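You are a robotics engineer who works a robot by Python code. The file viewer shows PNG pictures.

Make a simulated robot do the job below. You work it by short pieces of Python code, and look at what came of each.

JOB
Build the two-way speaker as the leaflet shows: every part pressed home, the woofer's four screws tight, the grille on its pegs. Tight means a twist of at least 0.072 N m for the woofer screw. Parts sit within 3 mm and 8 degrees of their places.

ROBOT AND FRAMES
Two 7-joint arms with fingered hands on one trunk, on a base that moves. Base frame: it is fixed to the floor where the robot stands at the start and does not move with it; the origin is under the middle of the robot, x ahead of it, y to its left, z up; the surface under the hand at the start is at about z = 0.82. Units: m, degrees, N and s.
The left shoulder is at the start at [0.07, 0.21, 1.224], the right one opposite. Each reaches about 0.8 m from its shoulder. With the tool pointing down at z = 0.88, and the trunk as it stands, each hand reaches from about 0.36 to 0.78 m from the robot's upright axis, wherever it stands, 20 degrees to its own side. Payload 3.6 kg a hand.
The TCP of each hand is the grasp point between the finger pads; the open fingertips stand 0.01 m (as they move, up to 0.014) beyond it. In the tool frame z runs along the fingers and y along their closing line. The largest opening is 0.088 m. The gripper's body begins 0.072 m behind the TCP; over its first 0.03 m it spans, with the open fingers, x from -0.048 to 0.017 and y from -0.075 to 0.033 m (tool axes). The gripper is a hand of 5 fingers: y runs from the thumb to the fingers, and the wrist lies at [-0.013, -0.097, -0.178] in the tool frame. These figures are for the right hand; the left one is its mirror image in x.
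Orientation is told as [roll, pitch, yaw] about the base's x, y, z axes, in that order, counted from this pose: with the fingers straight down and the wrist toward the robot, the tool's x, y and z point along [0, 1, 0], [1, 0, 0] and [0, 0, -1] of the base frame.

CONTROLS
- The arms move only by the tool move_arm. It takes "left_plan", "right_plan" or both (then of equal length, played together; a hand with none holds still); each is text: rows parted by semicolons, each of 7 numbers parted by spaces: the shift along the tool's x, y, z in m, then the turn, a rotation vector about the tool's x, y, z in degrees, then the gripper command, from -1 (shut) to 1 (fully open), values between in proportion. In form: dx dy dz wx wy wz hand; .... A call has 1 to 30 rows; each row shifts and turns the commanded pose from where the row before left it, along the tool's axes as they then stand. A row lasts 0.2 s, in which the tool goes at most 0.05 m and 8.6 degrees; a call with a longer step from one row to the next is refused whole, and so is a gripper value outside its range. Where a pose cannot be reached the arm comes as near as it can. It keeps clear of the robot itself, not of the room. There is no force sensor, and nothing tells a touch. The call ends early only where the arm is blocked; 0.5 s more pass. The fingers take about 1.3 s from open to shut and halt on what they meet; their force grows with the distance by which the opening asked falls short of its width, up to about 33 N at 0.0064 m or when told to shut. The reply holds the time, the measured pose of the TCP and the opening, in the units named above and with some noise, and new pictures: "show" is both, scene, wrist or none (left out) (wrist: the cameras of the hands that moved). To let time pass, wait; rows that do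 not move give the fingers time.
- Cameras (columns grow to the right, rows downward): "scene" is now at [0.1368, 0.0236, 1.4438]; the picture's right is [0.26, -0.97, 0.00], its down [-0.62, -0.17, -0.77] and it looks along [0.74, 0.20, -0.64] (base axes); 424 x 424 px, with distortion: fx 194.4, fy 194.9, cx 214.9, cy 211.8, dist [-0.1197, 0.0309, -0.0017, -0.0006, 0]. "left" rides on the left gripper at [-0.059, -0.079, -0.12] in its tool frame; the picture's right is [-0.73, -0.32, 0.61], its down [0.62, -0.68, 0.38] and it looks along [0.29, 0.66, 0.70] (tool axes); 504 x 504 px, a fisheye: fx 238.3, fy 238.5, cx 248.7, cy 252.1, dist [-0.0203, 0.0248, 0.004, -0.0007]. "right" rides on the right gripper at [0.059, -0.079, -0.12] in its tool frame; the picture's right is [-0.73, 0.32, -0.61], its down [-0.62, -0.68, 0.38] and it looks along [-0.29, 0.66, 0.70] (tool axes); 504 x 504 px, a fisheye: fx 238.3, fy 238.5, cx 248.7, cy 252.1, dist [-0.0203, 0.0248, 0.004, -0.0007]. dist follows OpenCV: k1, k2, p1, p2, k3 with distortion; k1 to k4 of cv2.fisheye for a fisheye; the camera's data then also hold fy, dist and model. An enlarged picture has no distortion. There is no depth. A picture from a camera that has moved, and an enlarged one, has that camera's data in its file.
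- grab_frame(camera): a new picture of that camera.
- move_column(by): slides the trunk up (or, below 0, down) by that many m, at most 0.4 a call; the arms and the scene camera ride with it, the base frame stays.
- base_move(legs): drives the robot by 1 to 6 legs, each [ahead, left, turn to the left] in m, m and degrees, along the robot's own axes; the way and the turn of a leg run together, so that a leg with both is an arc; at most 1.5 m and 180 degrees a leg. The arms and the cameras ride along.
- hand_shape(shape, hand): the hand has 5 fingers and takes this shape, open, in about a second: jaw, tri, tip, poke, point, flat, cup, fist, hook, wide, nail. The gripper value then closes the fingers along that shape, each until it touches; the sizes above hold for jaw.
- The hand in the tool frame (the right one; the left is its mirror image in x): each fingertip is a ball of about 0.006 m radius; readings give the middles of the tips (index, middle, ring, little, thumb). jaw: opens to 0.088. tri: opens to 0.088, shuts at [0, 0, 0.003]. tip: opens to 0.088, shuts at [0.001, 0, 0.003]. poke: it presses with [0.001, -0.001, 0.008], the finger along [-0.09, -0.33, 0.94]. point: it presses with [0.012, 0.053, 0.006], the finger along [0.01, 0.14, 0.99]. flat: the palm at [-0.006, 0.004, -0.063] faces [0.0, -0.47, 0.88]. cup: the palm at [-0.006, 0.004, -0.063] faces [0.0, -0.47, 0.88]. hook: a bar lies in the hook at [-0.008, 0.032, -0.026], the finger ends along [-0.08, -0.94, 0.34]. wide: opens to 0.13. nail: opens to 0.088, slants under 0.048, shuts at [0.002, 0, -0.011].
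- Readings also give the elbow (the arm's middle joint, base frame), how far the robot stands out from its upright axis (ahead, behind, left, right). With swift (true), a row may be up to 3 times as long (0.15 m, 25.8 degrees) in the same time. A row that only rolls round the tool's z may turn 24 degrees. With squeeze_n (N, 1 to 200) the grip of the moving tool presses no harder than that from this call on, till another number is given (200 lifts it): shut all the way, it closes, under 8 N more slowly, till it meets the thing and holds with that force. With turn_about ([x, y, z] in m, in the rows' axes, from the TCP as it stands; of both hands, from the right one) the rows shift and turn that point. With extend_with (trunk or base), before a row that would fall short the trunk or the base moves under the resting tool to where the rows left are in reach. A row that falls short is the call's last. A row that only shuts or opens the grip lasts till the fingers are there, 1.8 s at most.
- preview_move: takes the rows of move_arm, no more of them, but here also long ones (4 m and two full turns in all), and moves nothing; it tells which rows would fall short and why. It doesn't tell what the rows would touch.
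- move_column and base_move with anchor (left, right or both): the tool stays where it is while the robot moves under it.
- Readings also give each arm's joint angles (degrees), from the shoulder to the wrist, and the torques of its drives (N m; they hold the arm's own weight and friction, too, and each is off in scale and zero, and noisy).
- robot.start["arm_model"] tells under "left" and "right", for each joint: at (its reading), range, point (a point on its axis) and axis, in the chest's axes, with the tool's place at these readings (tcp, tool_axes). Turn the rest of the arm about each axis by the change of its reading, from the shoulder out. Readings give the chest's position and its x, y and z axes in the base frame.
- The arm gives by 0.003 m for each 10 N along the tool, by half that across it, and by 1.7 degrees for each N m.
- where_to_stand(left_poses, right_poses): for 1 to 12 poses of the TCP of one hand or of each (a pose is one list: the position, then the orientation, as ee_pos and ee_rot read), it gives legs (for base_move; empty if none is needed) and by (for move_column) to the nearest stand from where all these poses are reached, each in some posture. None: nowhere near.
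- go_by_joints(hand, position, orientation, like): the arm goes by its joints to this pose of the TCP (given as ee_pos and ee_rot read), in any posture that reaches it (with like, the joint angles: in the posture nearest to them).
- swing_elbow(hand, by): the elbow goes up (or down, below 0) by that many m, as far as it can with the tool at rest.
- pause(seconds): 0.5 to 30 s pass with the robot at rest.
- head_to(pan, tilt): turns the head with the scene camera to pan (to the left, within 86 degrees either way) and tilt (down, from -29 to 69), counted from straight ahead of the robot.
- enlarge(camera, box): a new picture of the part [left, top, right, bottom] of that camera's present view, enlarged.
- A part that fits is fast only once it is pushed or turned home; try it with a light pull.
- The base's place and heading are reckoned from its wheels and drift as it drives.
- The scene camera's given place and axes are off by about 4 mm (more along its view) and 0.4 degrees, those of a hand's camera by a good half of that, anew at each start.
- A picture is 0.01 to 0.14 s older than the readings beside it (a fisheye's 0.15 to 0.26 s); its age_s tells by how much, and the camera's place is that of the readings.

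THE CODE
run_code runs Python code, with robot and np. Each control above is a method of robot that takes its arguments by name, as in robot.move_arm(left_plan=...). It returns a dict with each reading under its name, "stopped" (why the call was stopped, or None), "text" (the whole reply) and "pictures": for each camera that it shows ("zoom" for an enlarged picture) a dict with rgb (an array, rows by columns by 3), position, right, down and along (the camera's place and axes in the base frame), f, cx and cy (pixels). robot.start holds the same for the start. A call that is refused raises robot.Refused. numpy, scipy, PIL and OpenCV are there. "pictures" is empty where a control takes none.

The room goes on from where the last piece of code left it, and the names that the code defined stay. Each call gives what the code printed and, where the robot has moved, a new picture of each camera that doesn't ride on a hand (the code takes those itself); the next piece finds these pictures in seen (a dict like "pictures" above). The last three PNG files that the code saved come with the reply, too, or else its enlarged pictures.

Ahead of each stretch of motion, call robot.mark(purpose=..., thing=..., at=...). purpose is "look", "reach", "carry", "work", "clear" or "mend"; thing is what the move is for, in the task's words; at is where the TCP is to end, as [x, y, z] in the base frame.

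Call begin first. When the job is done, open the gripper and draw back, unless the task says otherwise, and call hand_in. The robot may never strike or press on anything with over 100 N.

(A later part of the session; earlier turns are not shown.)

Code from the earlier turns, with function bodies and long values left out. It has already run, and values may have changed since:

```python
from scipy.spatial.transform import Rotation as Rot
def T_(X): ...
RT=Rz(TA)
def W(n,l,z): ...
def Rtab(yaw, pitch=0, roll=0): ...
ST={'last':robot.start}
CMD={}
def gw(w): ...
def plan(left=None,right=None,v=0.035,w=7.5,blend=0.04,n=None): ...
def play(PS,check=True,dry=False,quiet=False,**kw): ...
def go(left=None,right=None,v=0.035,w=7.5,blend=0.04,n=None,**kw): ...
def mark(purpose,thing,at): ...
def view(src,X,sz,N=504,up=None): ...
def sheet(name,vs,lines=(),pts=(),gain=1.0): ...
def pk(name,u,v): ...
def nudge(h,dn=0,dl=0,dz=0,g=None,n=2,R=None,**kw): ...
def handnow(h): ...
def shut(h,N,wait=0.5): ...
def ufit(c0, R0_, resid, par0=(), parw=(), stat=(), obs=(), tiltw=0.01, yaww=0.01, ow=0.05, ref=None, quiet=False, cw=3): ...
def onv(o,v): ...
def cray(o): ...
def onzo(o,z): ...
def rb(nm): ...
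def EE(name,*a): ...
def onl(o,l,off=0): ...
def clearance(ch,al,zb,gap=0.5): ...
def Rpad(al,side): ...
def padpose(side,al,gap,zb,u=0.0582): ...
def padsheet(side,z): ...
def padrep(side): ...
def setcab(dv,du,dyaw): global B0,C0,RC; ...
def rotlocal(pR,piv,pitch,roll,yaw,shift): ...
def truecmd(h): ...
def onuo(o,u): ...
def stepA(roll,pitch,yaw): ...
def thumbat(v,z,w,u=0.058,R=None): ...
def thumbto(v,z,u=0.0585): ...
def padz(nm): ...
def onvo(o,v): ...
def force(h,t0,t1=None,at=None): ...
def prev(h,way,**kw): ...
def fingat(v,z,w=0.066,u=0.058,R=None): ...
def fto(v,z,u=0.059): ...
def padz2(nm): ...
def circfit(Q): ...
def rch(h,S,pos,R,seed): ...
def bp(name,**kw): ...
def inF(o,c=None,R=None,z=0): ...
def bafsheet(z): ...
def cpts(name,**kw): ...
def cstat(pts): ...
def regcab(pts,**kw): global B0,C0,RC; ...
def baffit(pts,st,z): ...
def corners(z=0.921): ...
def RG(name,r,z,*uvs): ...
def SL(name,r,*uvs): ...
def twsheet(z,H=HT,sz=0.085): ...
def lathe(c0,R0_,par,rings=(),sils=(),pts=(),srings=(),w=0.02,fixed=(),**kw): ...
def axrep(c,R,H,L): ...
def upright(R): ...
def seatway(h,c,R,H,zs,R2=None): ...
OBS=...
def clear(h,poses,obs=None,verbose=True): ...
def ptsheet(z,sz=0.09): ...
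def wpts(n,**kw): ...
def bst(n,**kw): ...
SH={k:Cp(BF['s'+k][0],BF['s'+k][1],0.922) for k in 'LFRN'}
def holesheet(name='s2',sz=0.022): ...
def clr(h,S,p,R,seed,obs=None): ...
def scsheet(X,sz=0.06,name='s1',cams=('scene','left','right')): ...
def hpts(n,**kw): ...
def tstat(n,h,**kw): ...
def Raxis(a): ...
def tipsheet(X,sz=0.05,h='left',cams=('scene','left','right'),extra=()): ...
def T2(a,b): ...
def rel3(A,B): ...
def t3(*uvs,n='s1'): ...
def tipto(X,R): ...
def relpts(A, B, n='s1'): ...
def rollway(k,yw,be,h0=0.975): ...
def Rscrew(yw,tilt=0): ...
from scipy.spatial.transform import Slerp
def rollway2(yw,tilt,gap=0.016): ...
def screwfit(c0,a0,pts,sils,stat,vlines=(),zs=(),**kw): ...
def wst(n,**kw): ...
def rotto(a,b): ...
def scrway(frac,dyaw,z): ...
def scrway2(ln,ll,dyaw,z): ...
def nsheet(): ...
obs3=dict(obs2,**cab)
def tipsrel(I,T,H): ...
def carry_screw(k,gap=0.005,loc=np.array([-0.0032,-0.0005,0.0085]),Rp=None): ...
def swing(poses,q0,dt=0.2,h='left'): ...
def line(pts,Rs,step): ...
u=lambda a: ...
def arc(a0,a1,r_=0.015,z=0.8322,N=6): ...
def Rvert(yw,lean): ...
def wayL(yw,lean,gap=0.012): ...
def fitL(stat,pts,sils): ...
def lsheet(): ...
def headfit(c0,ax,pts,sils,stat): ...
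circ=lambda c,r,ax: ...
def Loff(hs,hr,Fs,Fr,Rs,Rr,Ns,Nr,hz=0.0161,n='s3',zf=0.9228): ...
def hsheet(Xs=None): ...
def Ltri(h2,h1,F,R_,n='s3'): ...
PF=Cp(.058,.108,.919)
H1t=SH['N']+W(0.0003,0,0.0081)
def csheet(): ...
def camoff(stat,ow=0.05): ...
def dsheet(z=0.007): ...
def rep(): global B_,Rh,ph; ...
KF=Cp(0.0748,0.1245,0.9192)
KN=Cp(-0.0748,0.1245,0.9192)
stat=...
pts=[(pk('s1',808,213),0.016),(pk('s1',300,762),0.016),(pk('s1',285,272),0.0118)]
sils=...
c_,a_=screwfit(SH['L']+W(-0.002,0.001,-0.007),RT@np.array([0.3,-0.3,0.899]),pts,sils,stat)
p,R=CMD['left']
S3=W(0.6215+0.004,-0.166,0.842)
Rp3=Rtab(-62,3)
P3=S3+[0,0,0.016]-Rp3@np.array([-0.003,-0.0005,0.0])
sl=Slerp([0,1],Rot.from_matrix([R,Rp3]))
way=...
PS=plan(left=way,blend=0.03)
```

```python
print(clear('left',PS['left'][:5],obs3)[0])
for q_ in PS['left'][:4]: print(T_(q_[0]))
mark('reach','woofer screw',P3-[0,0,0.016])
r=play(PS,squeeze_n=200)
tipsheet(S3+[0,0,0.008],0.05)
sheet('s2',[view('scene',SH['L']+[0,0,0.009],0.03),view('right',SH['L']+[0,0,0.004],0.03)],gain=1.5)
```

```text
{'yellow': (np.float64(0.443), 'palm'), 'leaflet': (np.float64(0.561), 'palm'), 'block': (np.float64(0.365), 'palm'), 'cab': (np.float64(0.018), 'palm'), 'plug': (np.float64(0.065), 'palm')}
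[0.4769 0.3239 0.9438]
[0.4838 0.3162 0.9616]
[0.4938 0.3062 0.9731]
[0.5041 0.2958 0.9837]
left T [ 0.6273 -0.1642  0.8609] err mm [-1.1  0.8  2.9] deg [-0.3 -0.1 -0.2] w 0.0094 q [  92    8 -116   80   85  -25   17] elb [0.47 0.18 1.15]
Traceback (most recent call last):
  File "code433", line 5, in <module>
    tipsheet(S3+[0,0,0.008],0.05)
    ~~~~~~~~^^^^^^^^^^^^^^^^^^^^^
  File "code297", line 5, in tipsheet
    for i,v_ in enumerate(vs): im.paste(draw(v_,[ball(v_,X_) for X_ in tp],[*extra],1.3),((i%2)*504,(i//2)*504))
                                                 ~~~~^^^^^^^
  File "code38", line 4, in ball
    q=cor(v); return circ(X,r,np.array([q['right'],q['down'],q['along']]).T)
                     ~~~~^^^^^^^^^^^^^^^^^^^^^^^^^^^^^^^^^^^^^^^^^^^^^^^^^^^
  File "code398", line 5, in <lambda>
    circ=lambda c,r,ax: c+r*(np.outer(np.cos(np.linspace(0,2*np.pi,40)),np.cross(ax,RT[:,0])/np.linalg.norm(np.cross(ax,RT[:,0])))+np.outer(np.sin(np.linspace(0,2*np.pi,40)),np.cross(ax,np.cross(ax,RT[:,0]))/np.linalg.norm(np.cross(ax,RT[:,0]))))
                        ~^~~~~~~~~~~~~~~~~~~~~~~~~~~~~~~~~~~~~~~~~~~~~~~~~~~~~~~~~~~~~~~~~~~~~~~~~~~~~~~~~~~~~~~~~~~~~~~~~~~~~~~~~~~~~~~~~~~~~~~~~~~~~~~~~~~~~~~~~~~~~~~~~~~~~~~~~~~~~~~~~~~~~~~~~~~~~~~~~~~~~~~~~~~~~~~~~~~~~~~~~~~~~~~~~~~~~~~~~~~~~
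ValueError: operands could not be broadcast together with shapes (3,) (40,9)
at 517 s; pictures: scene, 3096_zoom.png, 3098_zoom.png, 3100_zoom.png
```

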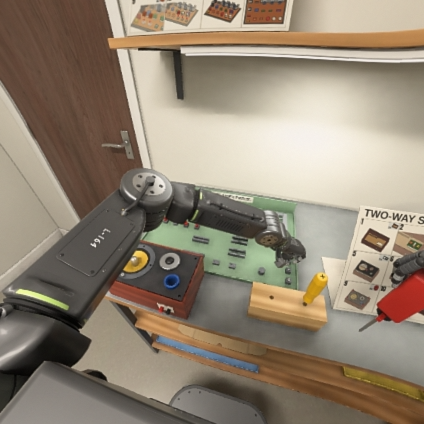

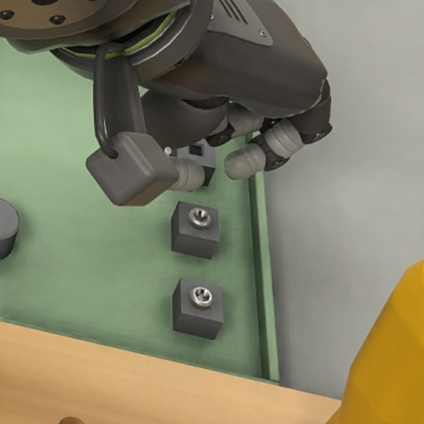

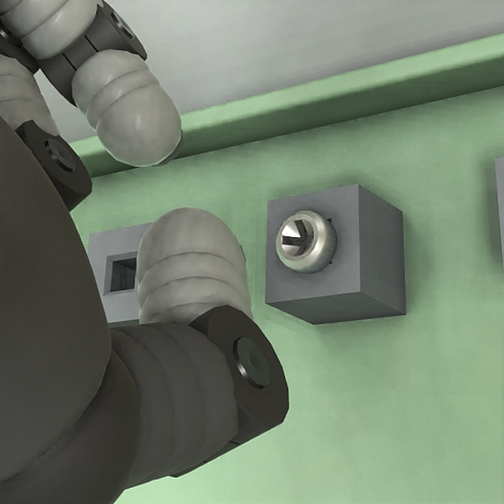

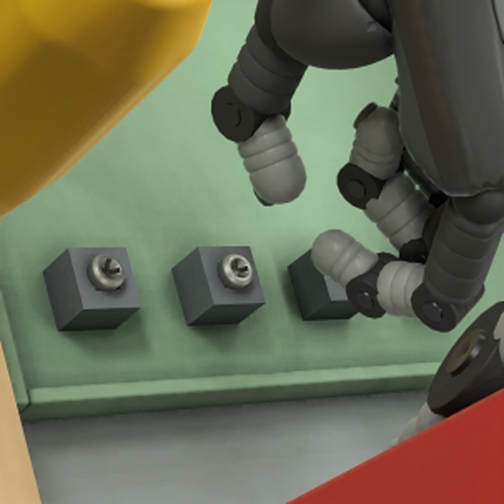

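```python
def circ(c,r,R=None,n=48):
    R=RT if R is None else R; t=np.linspace(0,2*np.pi,n); return np.asarray(c)+r*(np.outer(np.cos(t),R[:,0])+np.outer(np.sin(t),R[:,1]))
tipsheet(S3+[0,0,0.012],0.06)
sheet('s2',[view('scene',SH['L']+[0,0,0.009],0.03),view('right',SH['L']+[0,0,0.004],0.03)],gain=1.5)
print(ST['last']['left_fingertips'])
```

```text
[[-0.002, 0.0107, -0.0104], [0.0072, -0.0028, -0.0398], [0.021, -0.0061, -0.0468], [0.0305, -0.0071, -0.0519], [-0.0026, -0.0121, -0.0108]]
at 517 s; pictures: s1.png, s2.png
```

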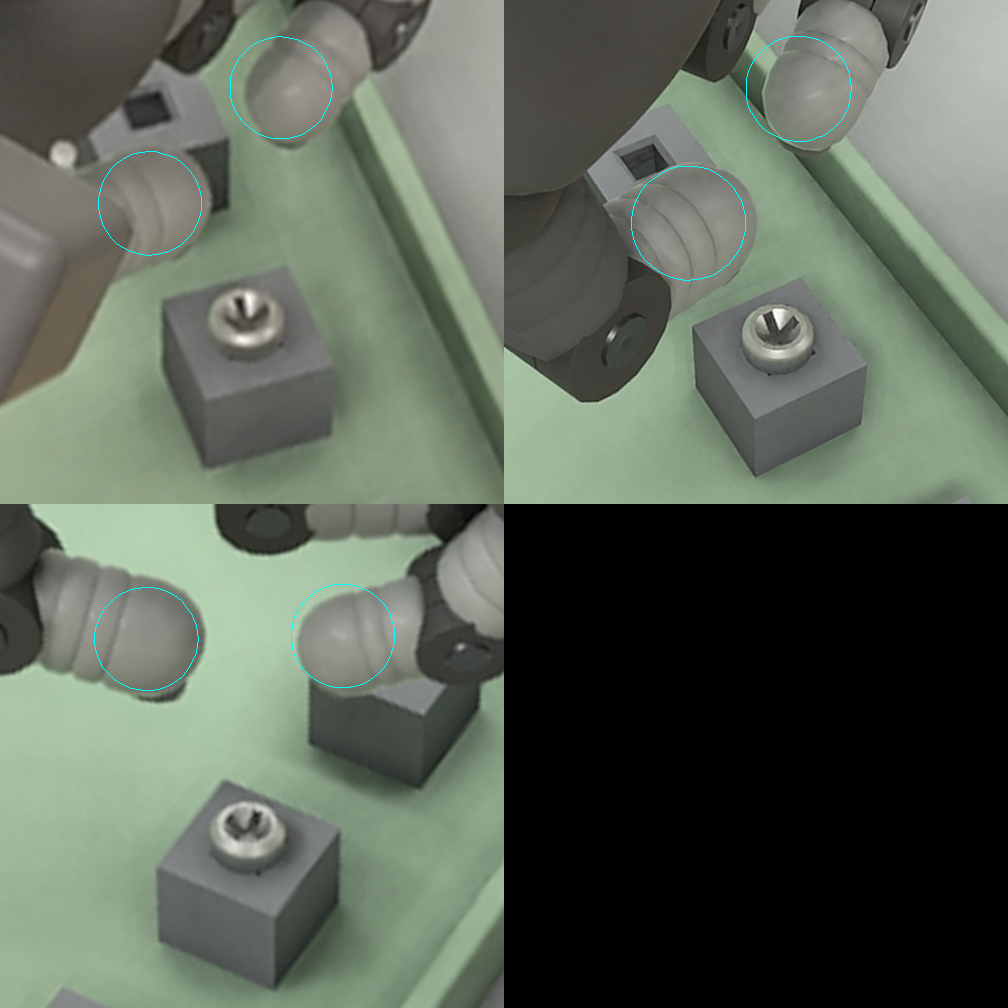

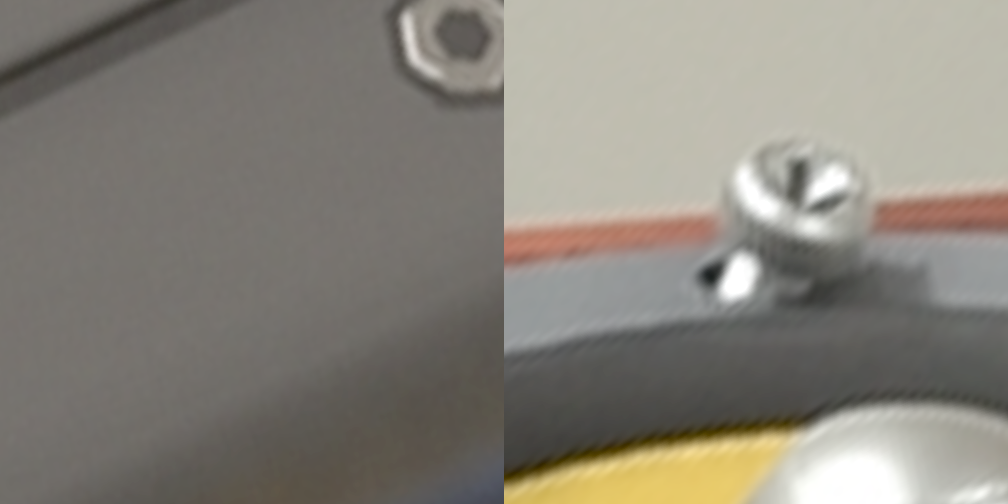

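```python
m=tipsrel([(290,93),(813,100),(345,644)],[(160,200),(700,219),(152,631)],[(245,309),(777,324),(248,822)])
print('mid (n,l,z)',(m@RT*1000).round(2))
# holder top corners relative to head top
for cs in ([(163,299),(693,326),(224,780)],[(207,398),(755,417),(158,870)],[(333,369),(867,365),(275,917)],[(286,267),(802,278),(340,832)]): relpts(cs,[(245,309),(777,324),(248,822)])
relpts([(290,146),(815,152),(335,695)],[(290,93),(813,100),(345,644)])
```

```text
rel (n,l,z) mm [ 7.75 -8.39 28.08] res 0.3 ref [ 0.6222 -0.1673  0.8432]
rel (n,l,z) mm [-2.82 11.41 28.94] res 0.3 ref [ 0.6222 -0.1673  0.8432]
tips mid rel head top: tool [  2.89   1.32 -28.48]
mid (n,l,z) [ 2.46  1.51 28.51]
rel (n,l,z) mm [ 7.66  7.9  -4.12] res -0.0 ref [ 0.6222 -0.1673  0.8432]
rel (n,l,z) mm [-8.2   7.59 -4.59] res 0.3 ref [ 0.6222 -0.1673  0.8432]
rel (n,l,z) mm [-8.15 -8.39 -4.71] res 0.3 ref [ 0.6222 -0.1673  0.8432]
rel (n,l,z) mm [ 8.05 -8.28 -4.79] res 0.2 ref [ 0.6222 -0.1673  0.8432]
rel (n,l,z) mm [-1.54  0.37 -7.33] res 0.2 ref [ 0.6301 -0.1757  0.8711]
at 517 s; pictures: none, as the robot has not moved
```

```python
p=CMD['left'][0]
r=go(left=[(p+W(-0.0022,-0.0012,-0.012),None,gw(0.011)),(p+W(-0.0022,-0.0012,-0.0235),None,gw(0.011))],v=0.01,blend=0.005)
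t0=np.array(r['left_joint torques'])
S3t=W(0.6222,-0.1673,0.8432)
scsheet(S3t+[0,0,0.001],0.04); print(r['left_fingertips'])
```

```text
left T [ 0.6245 -0.1652  0.8357] err mm [-1.7  1.   1.2] deg [-0.3 -0.1 -0.2] w 0.0094 q [  89    7 -117   78   82  -24   18] elb [0.47 0.17 1.14]
[[-0.002, 0.0107, -0.0104], [0.0072, -0.0028, -0.0398], [0.021, -0.0061, -0.0468], [0.0305, -0.0071, -0.0519], [-0.0026, -0.0121, -0.0108]]
at 518 s; pictures: scene, s1.png
```

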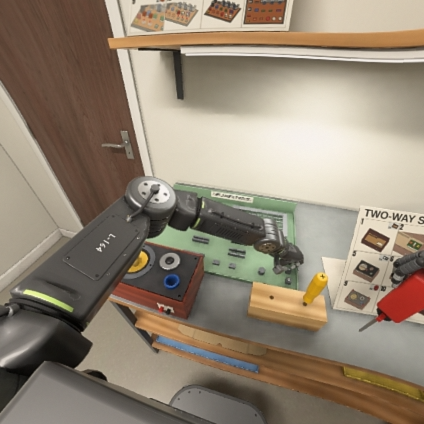

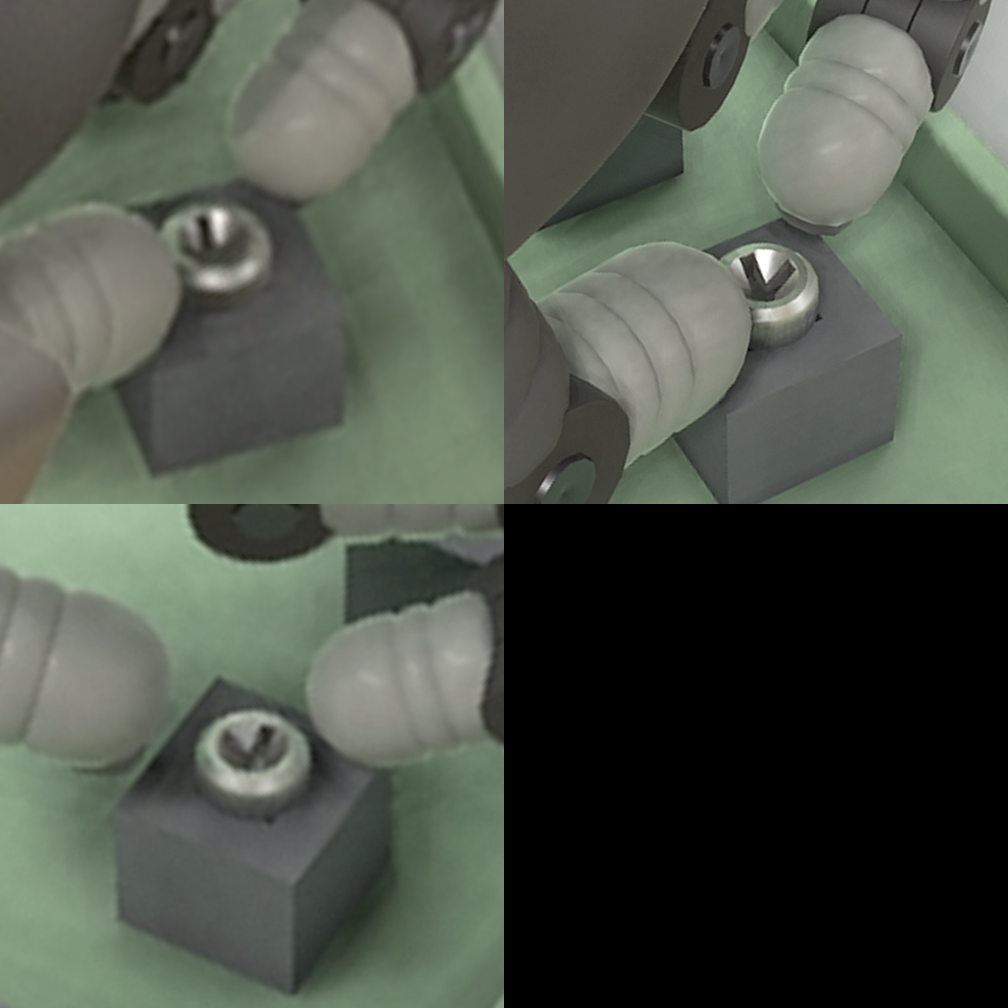

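```python
m=tipsrel([(298,135),(826,155),(377,695)],[(103,280),(667,325),(92,677)],[(215,234),(763,273),(252,741)])
print('mid (n,l,z)',(m@RT*1000).round(2))
```

```text
rel (n,l,z) mm [ 4.55 -8.41  5.02] res 0.6 ref [ 0.6218 -0.1675  0.8432]
rel (n,l,z) mm [-5.78 11.4   6.14] res 0.2 ref [ 0.6218 -0.1675  0.8432]
tips mid rel head top: tool [ 0.16 -1.31 -5.66]
mid (n,l,z) [-0.62  1.49  5.58]
at 518 s; pictures: none, as the robot has not moved
```

```python
r=nudge('left',0.0005,-0.0013,-0.0038,n=3); print(force('left',t0))
shut('left',3); print(force('left',t0))
scsheet(S3t+[0,0,0.0],0.03)
```

```text
left T [ 0.6268 -0.1671  0.8324] err mm [0.1 0.4 1.7] deg [-0.3 -0.1 -0.2] w 0.0116 q [  89    6 -117   78   82  -24   18] elb [0.47 0.17 1.13]
(array([ 0.1, -0.3, -2.3]), array([-0.3 ,  0.18,  0.17, -0.09,  0.07,  0.01, -0.07]))
width 0.0058 [[-0.0027, 0.0079, -0.0111], [0.0073, -0.0027, -0.0433], [-0.002, -0.0095, -0.012]]
(array([-2.2,  2.9, -0.4]), array([-0.15,  0.32,  0.02,  0.17, -0.02,  0.03, -0.03]))
at 521 s; pictures: scene, s1.png
```

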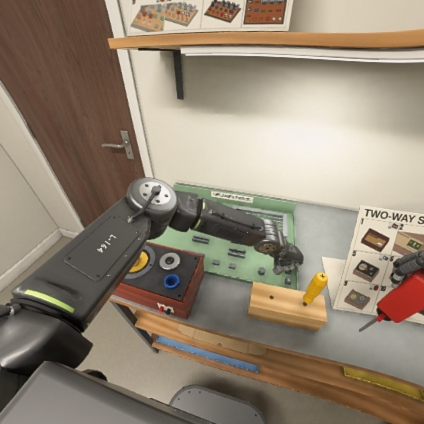

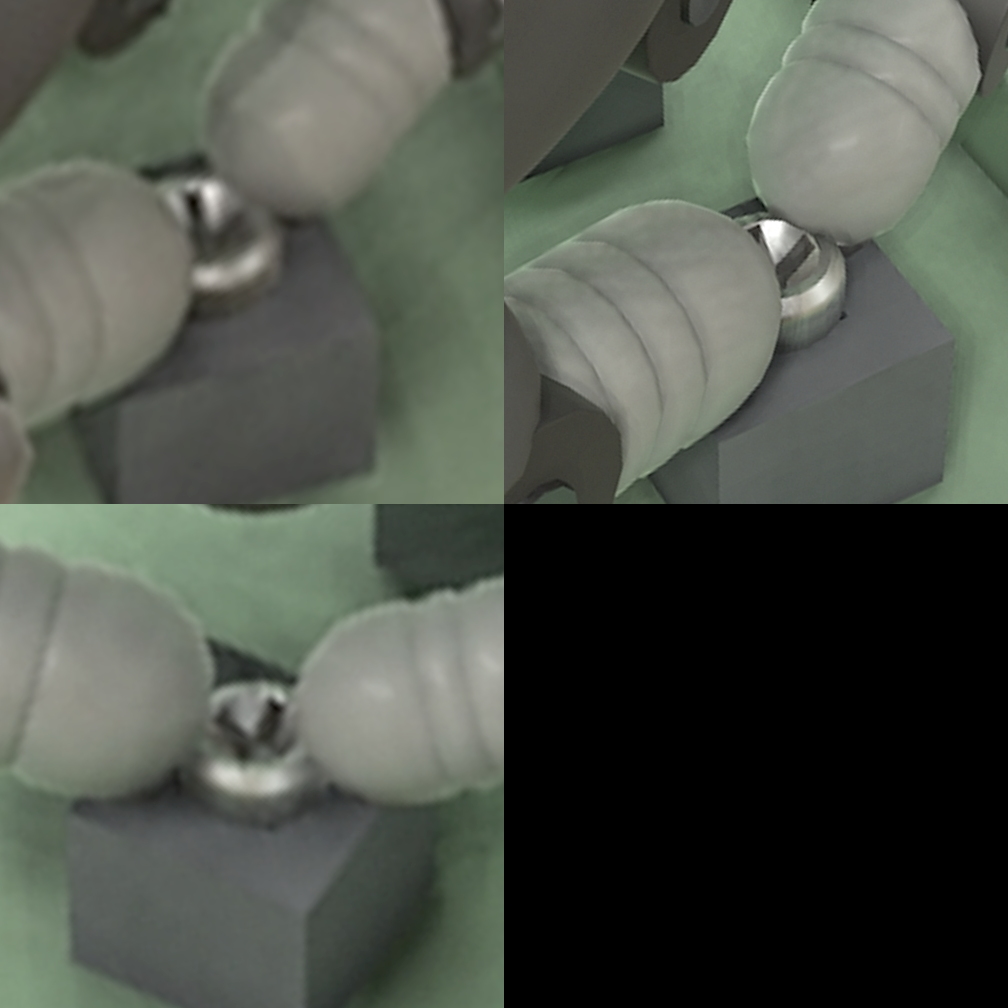

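```python
m=tipsrel([(296,122),(846,148),(398,706)],[(85,268),(670,307),(105,690)],[(205,212),(780,252),(250,718)])
mark('carry','woofer screw',SH['F']+[0,0,0.003])
r=nudge('left',0,0,0.021,n=6); print(r['left_fingertips'])
scsheet(S3t+[0,0,0.014],0.04)
```

```text
rel (n,l,z) mm [ 4.69 -7.34  0.64] res 0.3 ref [ 0.621  -0.1677  0.8449]
rel (n,l,z) mm [-2.44  8.29  1.06] res 0.5 ref [ 0.621  -0.1677  0.8449]
tips mid rel head top: tool [ 1.22  0.15 -0.84]
left T [ 0.6262 -0.1678  0.8528] err mm [-0.5 -0.2  1.1] deg [-0.2 -0.2 -0.2] w 0.0039 q [  91    7 -116   80   82  -25   18] elb [0.47 0.17 1.14]
[[-0.003, 0.0076, -0.0102], [0.0066, -0.0041, -0.0453], [0.0204, -0.0051, -0.0511], [0.0312, -0.0066, -0.0561], [-0.002, -0.0095, -0.012]]
at 522 s; pictures: scene, s1.png
```

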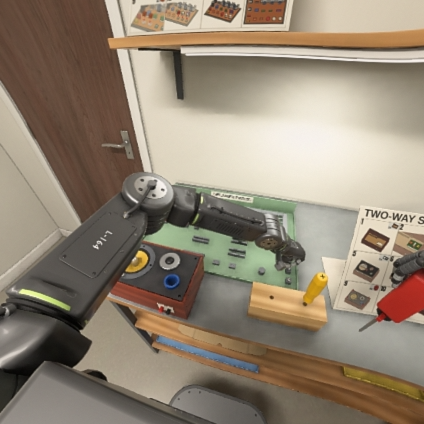

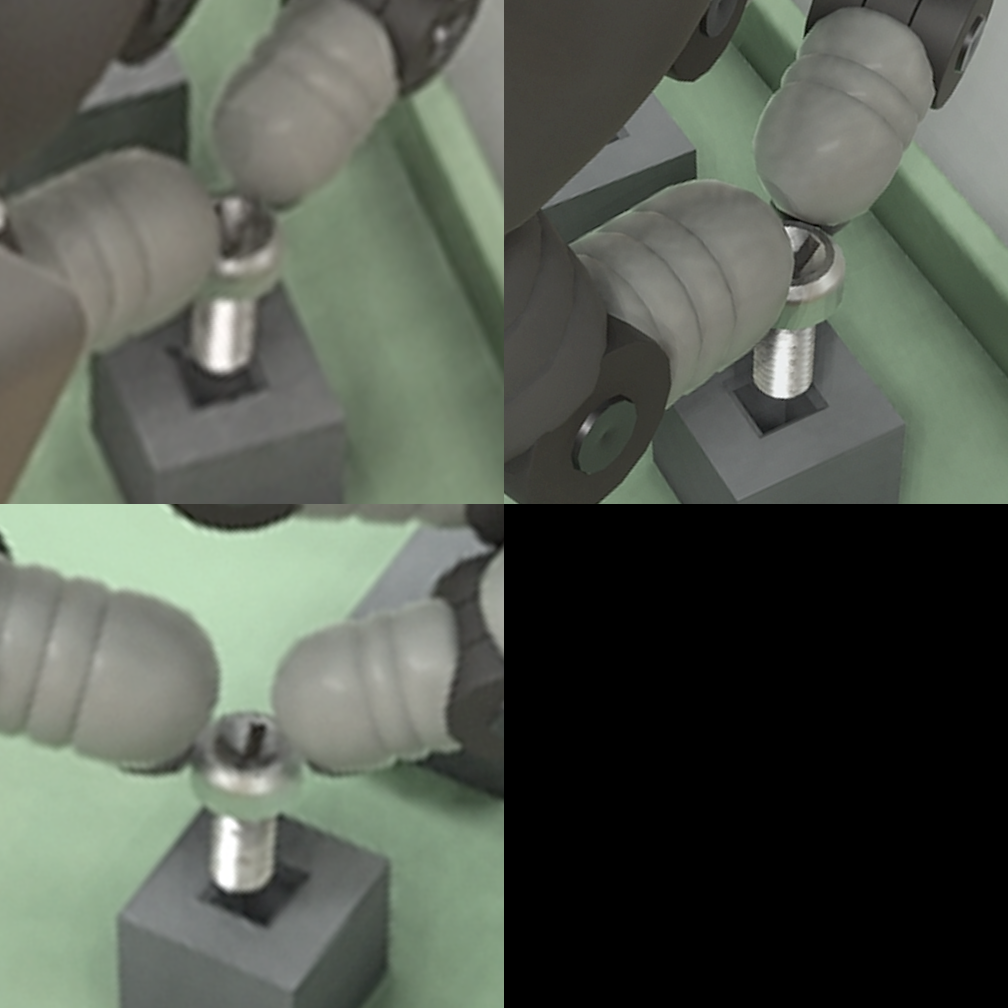

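```python
m=tipsrel([(280,135),(823,155),(340,692)],[(140,226),(712,262),(140,680)],[(233,225),(797,252),(247,740)])
relpts([(223,362),(783,386),(243,878)],[(233,225),(797,252),(247,740)])
Xh=t3((233,225),(797,252),(247,740))
sheet('s2',[view('right',Xh,0.018),view('left',Xh,0.018)],gain=1.7)
```

```text
rel (n,l,z) mm [ 5.14 -5.41  3.47] res 0.2 ref [ 0.6191 -0.1686  0.8601]
rel (n,l,z) mm [-1.96  8.3   4.92] res 0.4 ref [ 0.6191 -0.1686  0.8601]
tips mid rel head top: tool [ 2.08 -0.31 -4.22]
rel (n,l,z) mm [  0.48   0.67 -17.28] res 0.3 ref [ 0.6191 -0.1686  0.8601]
[ 0.6191 -0.1686  0.8601] [0.7 0.8 0.2]
at 522 s; pictures: s2.png
```

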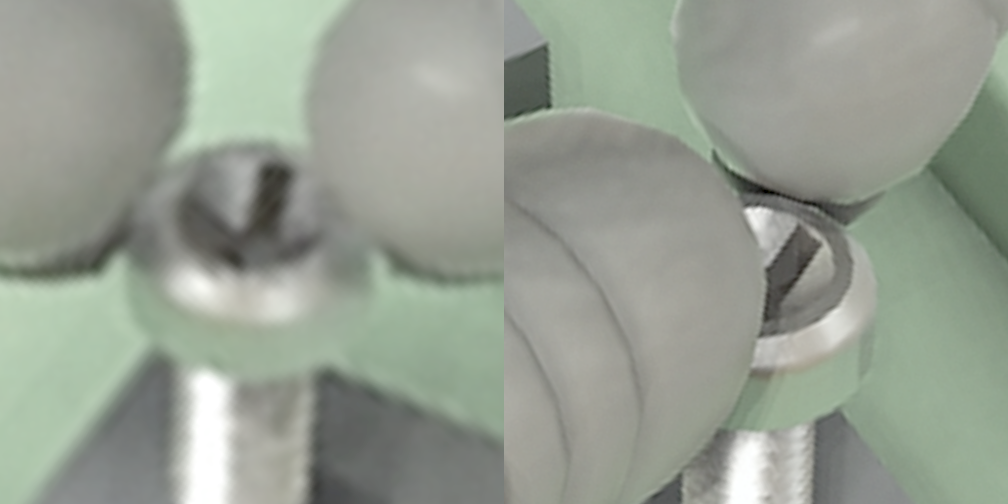

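```python
TL3=np.array([-0.0048,-0.001,0.0095]); Rp=CMD['left'][1]
PFh=SH['F']+[0,0,0.008]-Rp@TL3
leg1=[(W(0.627,-0.14,0.864),None,None),(W(0.63,0.13,0.868),None,None)]
leg2=[(W(0.615,0.22,0.90),None,None),(W(0.59,0.262,0.946),None,None),(PFh+[0,0,0.005],None,None),(PFh,None,None)]
print(prev('left',leg1+leg2)); PSa=plan(left=leg1+leg2,v=0.02,blend=0.03); print(clear('left',PSa['left'],obs3))
PS=plan(left=leg1,v=0.0115,blend=0.02); print(len(PS['left']))
r=play(PS); print(r['left_fingertips'])
def held(sz=0.03,cams=('left','right')):
    p_,R_=handnow('left'); X_=p_+R_@np.array([-0.0045,-0.001,-0.002]); sheet('s1',[view(c__,X_,sz) for c__ in cams],gain=1.6)
held()
```

```text
every row is in reach
({'yellow': (np.float64(0.037), 'cam'), 'leaflet': (np.float64(0.107), 'palm'), 'block': (np.float64(0.068), 'cam'), 'cab': (np.float64(0.044), 'cam'), 'plug': (np.float64(0.055), 'fore')}, array([ 56.,  84., -62., 108., 114., -57., -48.]), array([0.22, 0.46, 1.13]))
28
left T [0.6304 0.1312 0.8688] err mm [0.4 1.2 0.8] deg [-0.2 -0.2 -0.2] w 0.002 q [  88   54 -108   94  111  -34  -36] elb [0.36 0.39 1.14]
[[-0.003, 0.0076, -0.0102], [0.0066, -0.0041, -0.0453], [0.0204, -0.0051, -0.0511], [0.0312, -0.0066, -0.0561], [-0.0021, -0.0081, -0.011]]
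at 529 s; pictures: scene, s1.png
```

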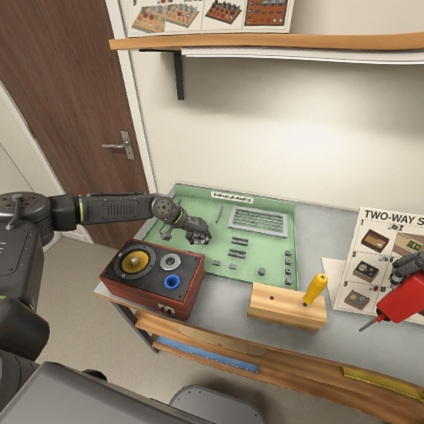

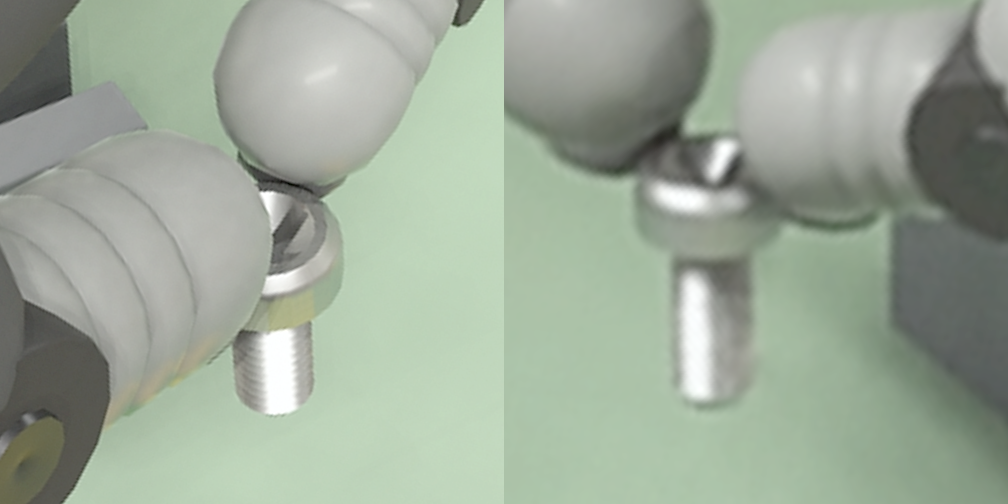

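```python
p_,R_=handnow('left'); Xt=p_+R_@np.array([-0.0045,-0.001,0.010])
sheet('s1',[view('left',Xt+[0,0,0.010],0.03),view('right',Xt+[0,0,0.010],0.03),view('scene',Xt+[0,0,0.014],0.03)],gain=1.6)
sheet('s2',[view(c__,Xt-[0,0,0.02],0.14) for c__ in ('left','right','scene')],gain=1.5,pts=[np.r_[Xt[:2],0.824]])
```

```text
at 529 s; pictures: s1.png, s2.png
```

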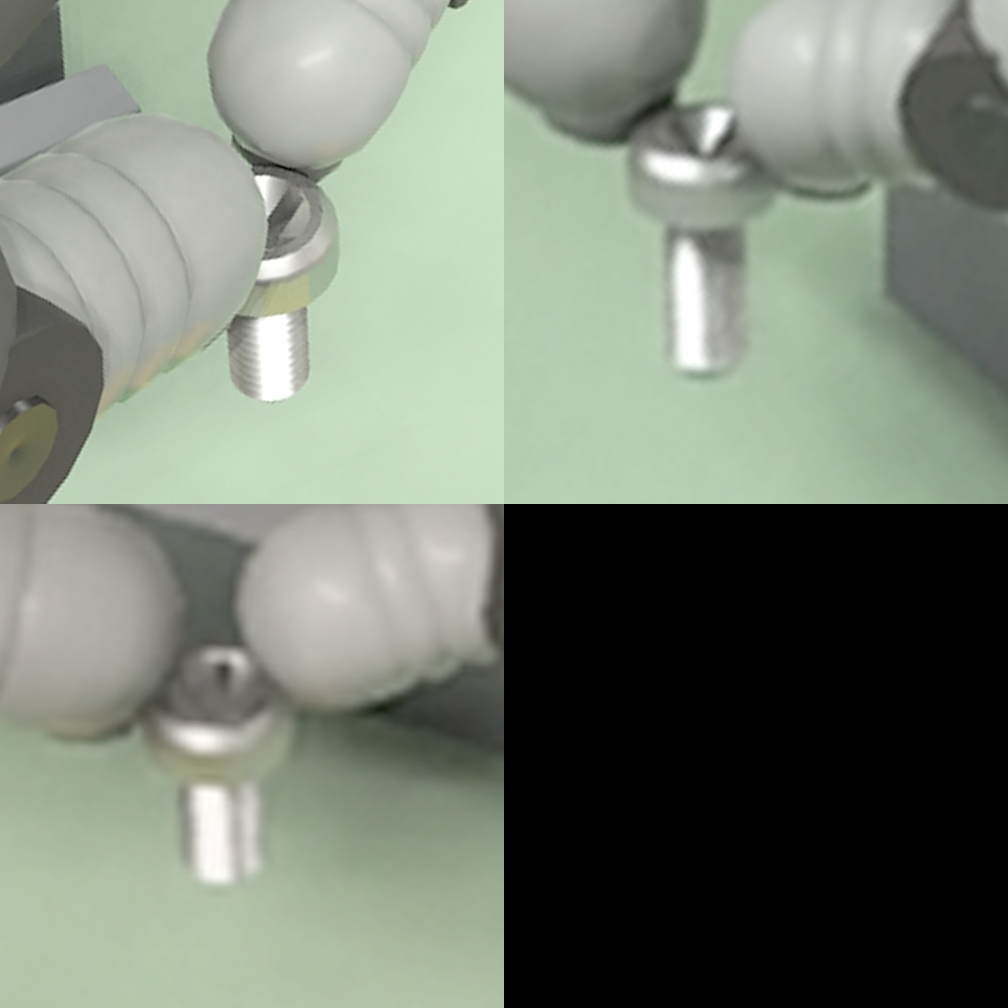

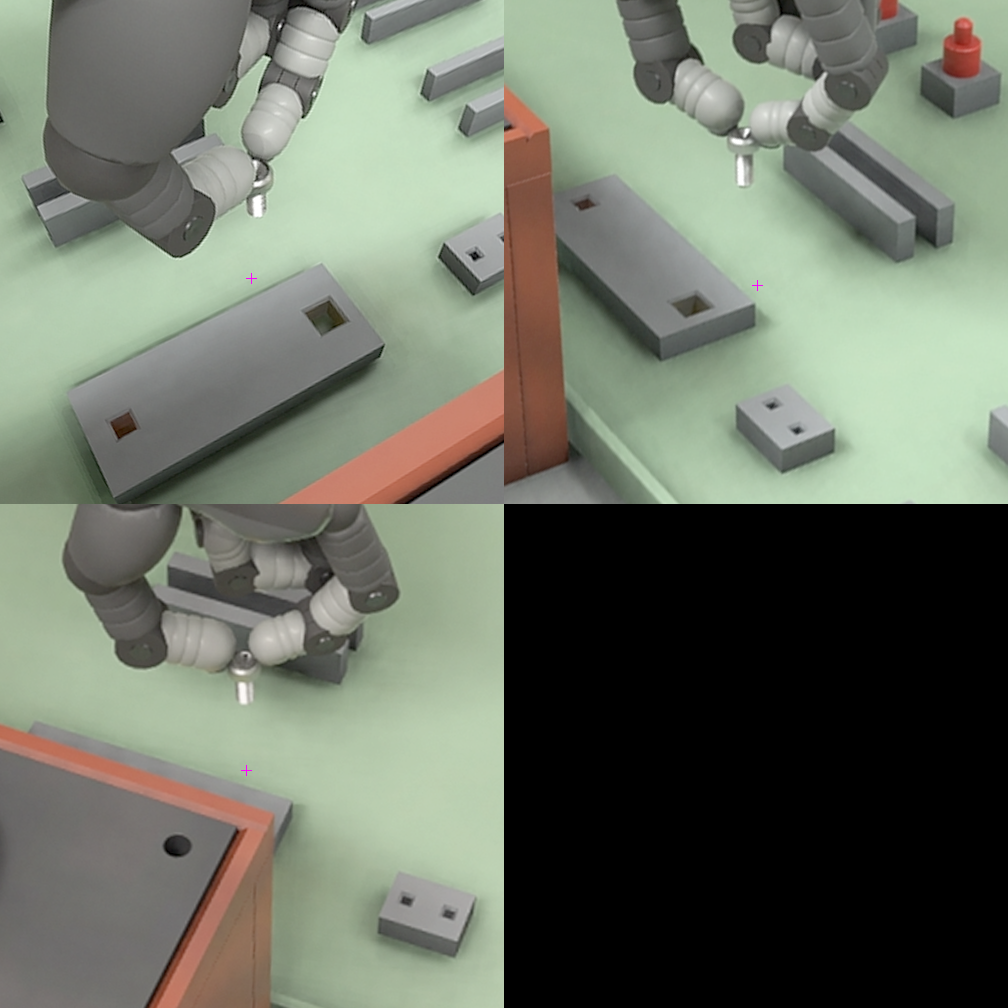

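```python
H_=[(277,213),(703,128),(218,686)]
m=tipsrel([(308,73),(818,95),(338,615)],[(160,222),(595,20),(78,630)],H_)
d_=relpts([(270,381),(706,362),(222,863)],H_)
relpts([(257,211),(744,181),(245,697)],[(323,264),(756,303),(292,801)],n='s2')
relpts([(323,264),(756,303),(292,801)],[(384,345),(661,338),(277,822)][:2]+[(292,801)],n='s2') if False else None
print(t3((325,315),(691,304),n='s2')[2], t3((123,424),(584,203),n='s2')[2], t3((257,211),(744,181),n='s2')[2])
```

```text
rel (n,l,z) mm [ 5.07 -5.35  3.59] res 0.4 ref [0.6244 0.1312 0.8754]
rel (n,l,z) mm [-2.07  8.05  4.43] res 0.5 ref [0.6244 0.1312 0.8754]
tips mid rel head top: tool [ 1.96 -0.28 -4.03]
rel (n,l,z) mm [  0.34  -0.08 -16.34] res 0.2 ref [0.6244 0.1312 0.8754]
rel (n,l,z) mm [ 7.44 17.52 27.58] res 0.4 ref [0.6171 0.1136 0.8325]
[0.6025 0.1228 0.8329] [0.7 0.7]
[0.6013 0.182  0.8333] [0.8 0.8]
[0.6243 0.1317 0.8601] [0.2 0.2]
0.8328684155440733 0.833314064682165 0.8601044785628191
at 529 s; pictures: none, as the robot has not moved
```

```python
TL3=np.array([-0.0046,0,0.0097]); dL=W(-0.0004,0.0016,0.0)
PFh=SH['F']+[0,0,0.005]-Rp@TL3-dL
leg2=[(W(0.612,0.215,0.905),None,None),(W(0.585,0.262,0.947),None,None),(PFh+[0,0,0.005],None,None),(PFh,None,None)]
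PS=plan(left=leg2,v=0.014,blend=0.03); print(len(PS['left'])); print([T_(q_[0]).tolist() for q_ in PS['left'][-7:]])
r=play(PS); print(r['left_fingertips'])
def fsheet(k,z=0.008):
    Xs=SH[k]+[0,0,z]
    sheet('s1',[view('left',Xs,0.032),view('right',Xs+[0,0,0.001],0.032),view('scene',Xs+[0,0,0.006],0.032),view('left',SH[k],0.15)],gain=1.6)
fsheet('F')
```

```text
18
[[0.5883076260124075, 0.2525308773895653, 0.937772770362054], [0.5787731317811664, 0.26007205244821646, 0.9426439519113986], [0.5671020414153183, 0.26567757850960927, 0.944619104627362], [0.5544649787144373, 0.26918007449235176, 0.9439160845006646], [0.5417630551056689, 0.27216683375654915, 0.9422612796061257], [0.5325209689491124, 0.27434003895749604, 0.9398002536691371], [0.5320765764667765, 0.27444453441853317, 0.9366867064871194]]
left T [0.5331 0.2746 0.9356] err mm [ 1.   0.2 -1.1] deg [-0.3 -0.3 -0.3] w 0.002 q [ 90  85 -99 109 118 -52 -51] elb [0.22 0.46 1.15]
[[-0.003, 0.0076, -0.0102], [0.0066, -0.0041, -0.0453], [0.0204, -0.0051, -0.0511], [0.0312, -0.0066, -0.0561], [-0.0021, -0.0081, -0.011]]
at 533 s; pictures: scene, s1.png
```

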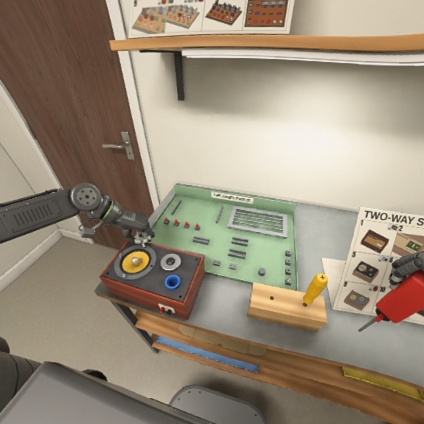

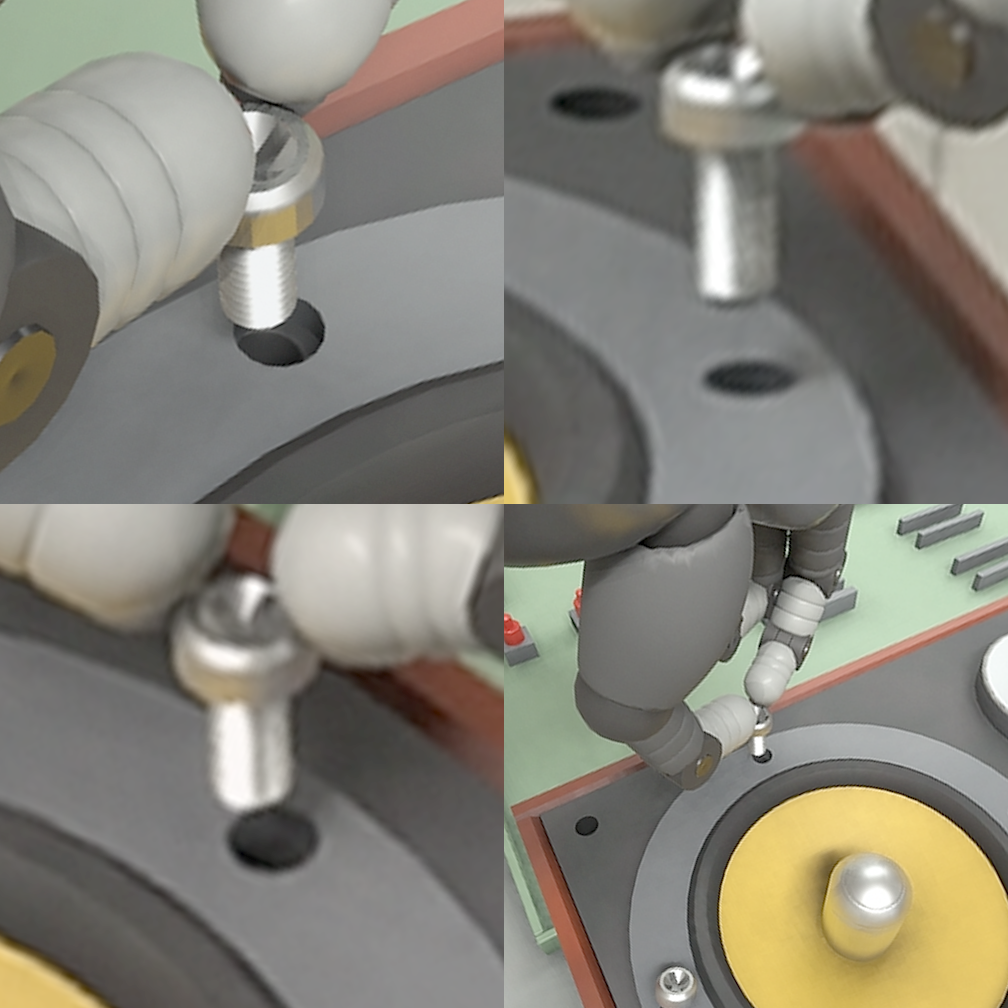

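```python
HF=[(279,331),(750,378),(274,838)]
d_=relpts([(259,308),(738,290),(252,792)],HF)
d2=relpts([(264,148),(730,64),(243,610)],HF)
```

```text
rel (n,l,z) mm [-0.6   1.65  4.65] res 0.6 ref [0.5271 0.2719 0.9217]
rel (n,l,z) mm [-0.99  1.88 20.6 ] res 0.2 ref [0.5271 0.2719 0.9217]
at 533 s; pictures: none, as the robot has not moved
```

```python
r=nudge('left',0.0007,-0.0017,-0.0028,n=2); fsheet('F',0.006)
```

```text
left T [0.5321 0.2756 0.9346] err mm [-0.7  2.9  0.7] deg [-0.3 -0.3 -0.3] w 0.002 q [  90   85 -100  108  118  -52  -52] elb [0.22 0.46 1.16]
at 534 s; pictures: scene, s1.png
```

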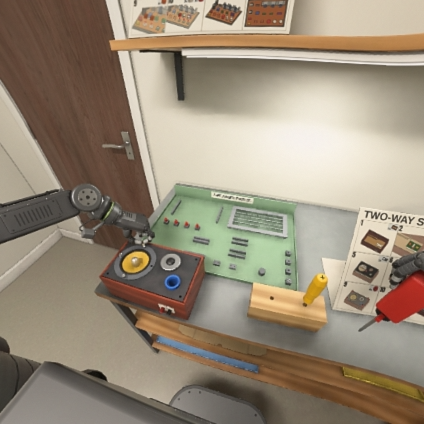

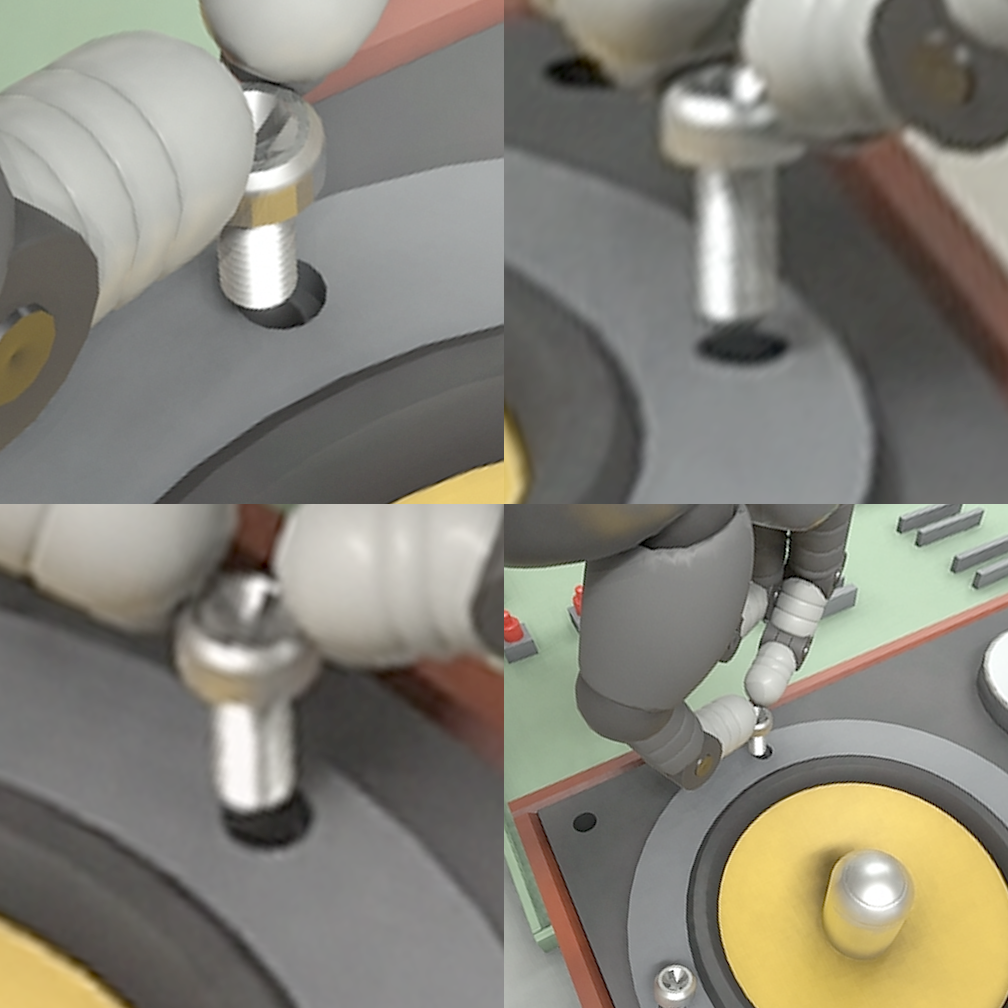

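```python
HF=[(281,293),(743,346),(266,817)]
d_=relpts([(259,289),(737,313),(256,793)],HF)
d2=relpts([(266,127),(730,86),(245,609)],HF)
```

```text
rel (n,l,z) mm [0.13 1.42 1.4 ] res 0.3 ref [0.5268 0.2717 0.9225]
rel (n,l,z) mm [-0.3   1.61 17.56] res 0.2 ref [0.5268 0.2717 0.9225]
at 534 s; pictures: none, as the robot has not moved
```

```python
r=nudge('left',-0.0001,-0.0014,0,n=2); fsheet('F',0.006)
```

```text
left T [0.5326 0.2726 0.9332] err mm [-0.1  1.2 -0.7] deg [-0.2 -0.3 -0.2] w 0.002 q [  90   84 -100  108  118  -52  -51] elb [0.22 0.47 1.15]
at 534 s; pictures: scene, s1.png
```

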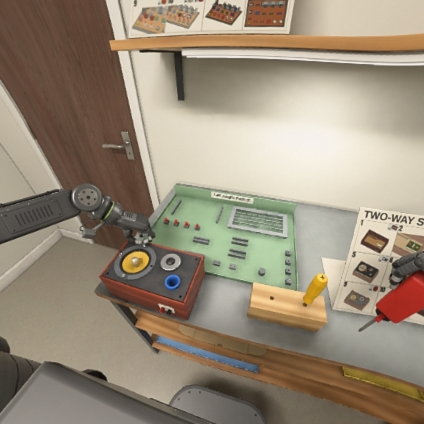

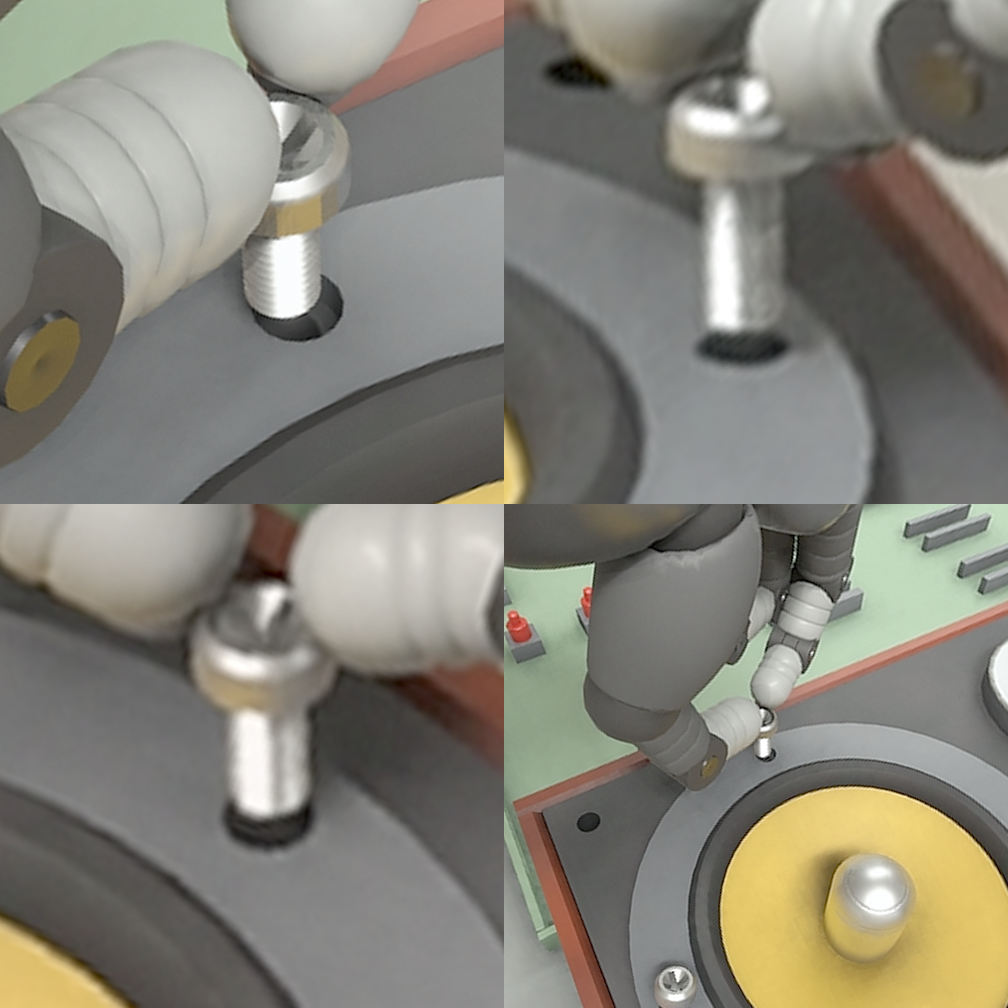

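```python
fsheet('F',0.006)
```

```text
at 534 s; pictures: s1.png
```

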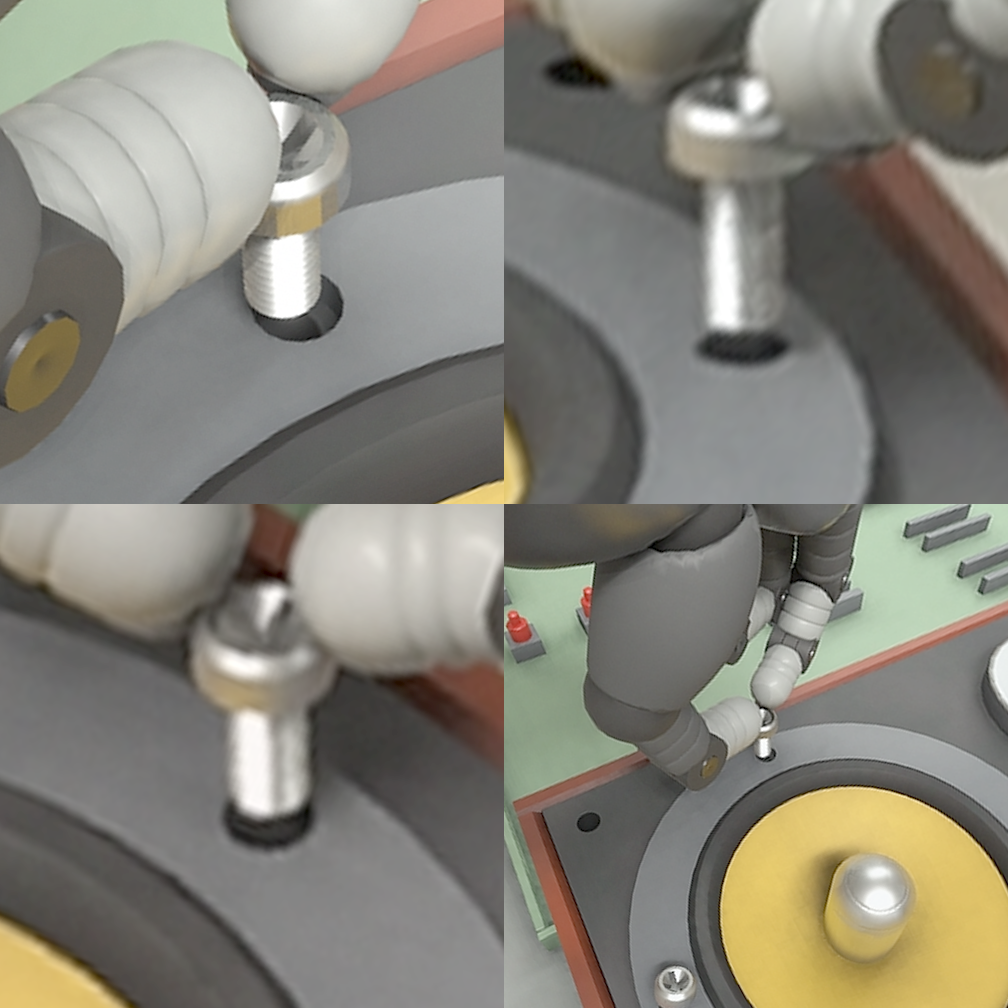

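```python
ST['last']=robot.pause(seconds=0.5); fsheet('F',0.006)
```

```text
at 535 s; pictures: scene, s1.png
```

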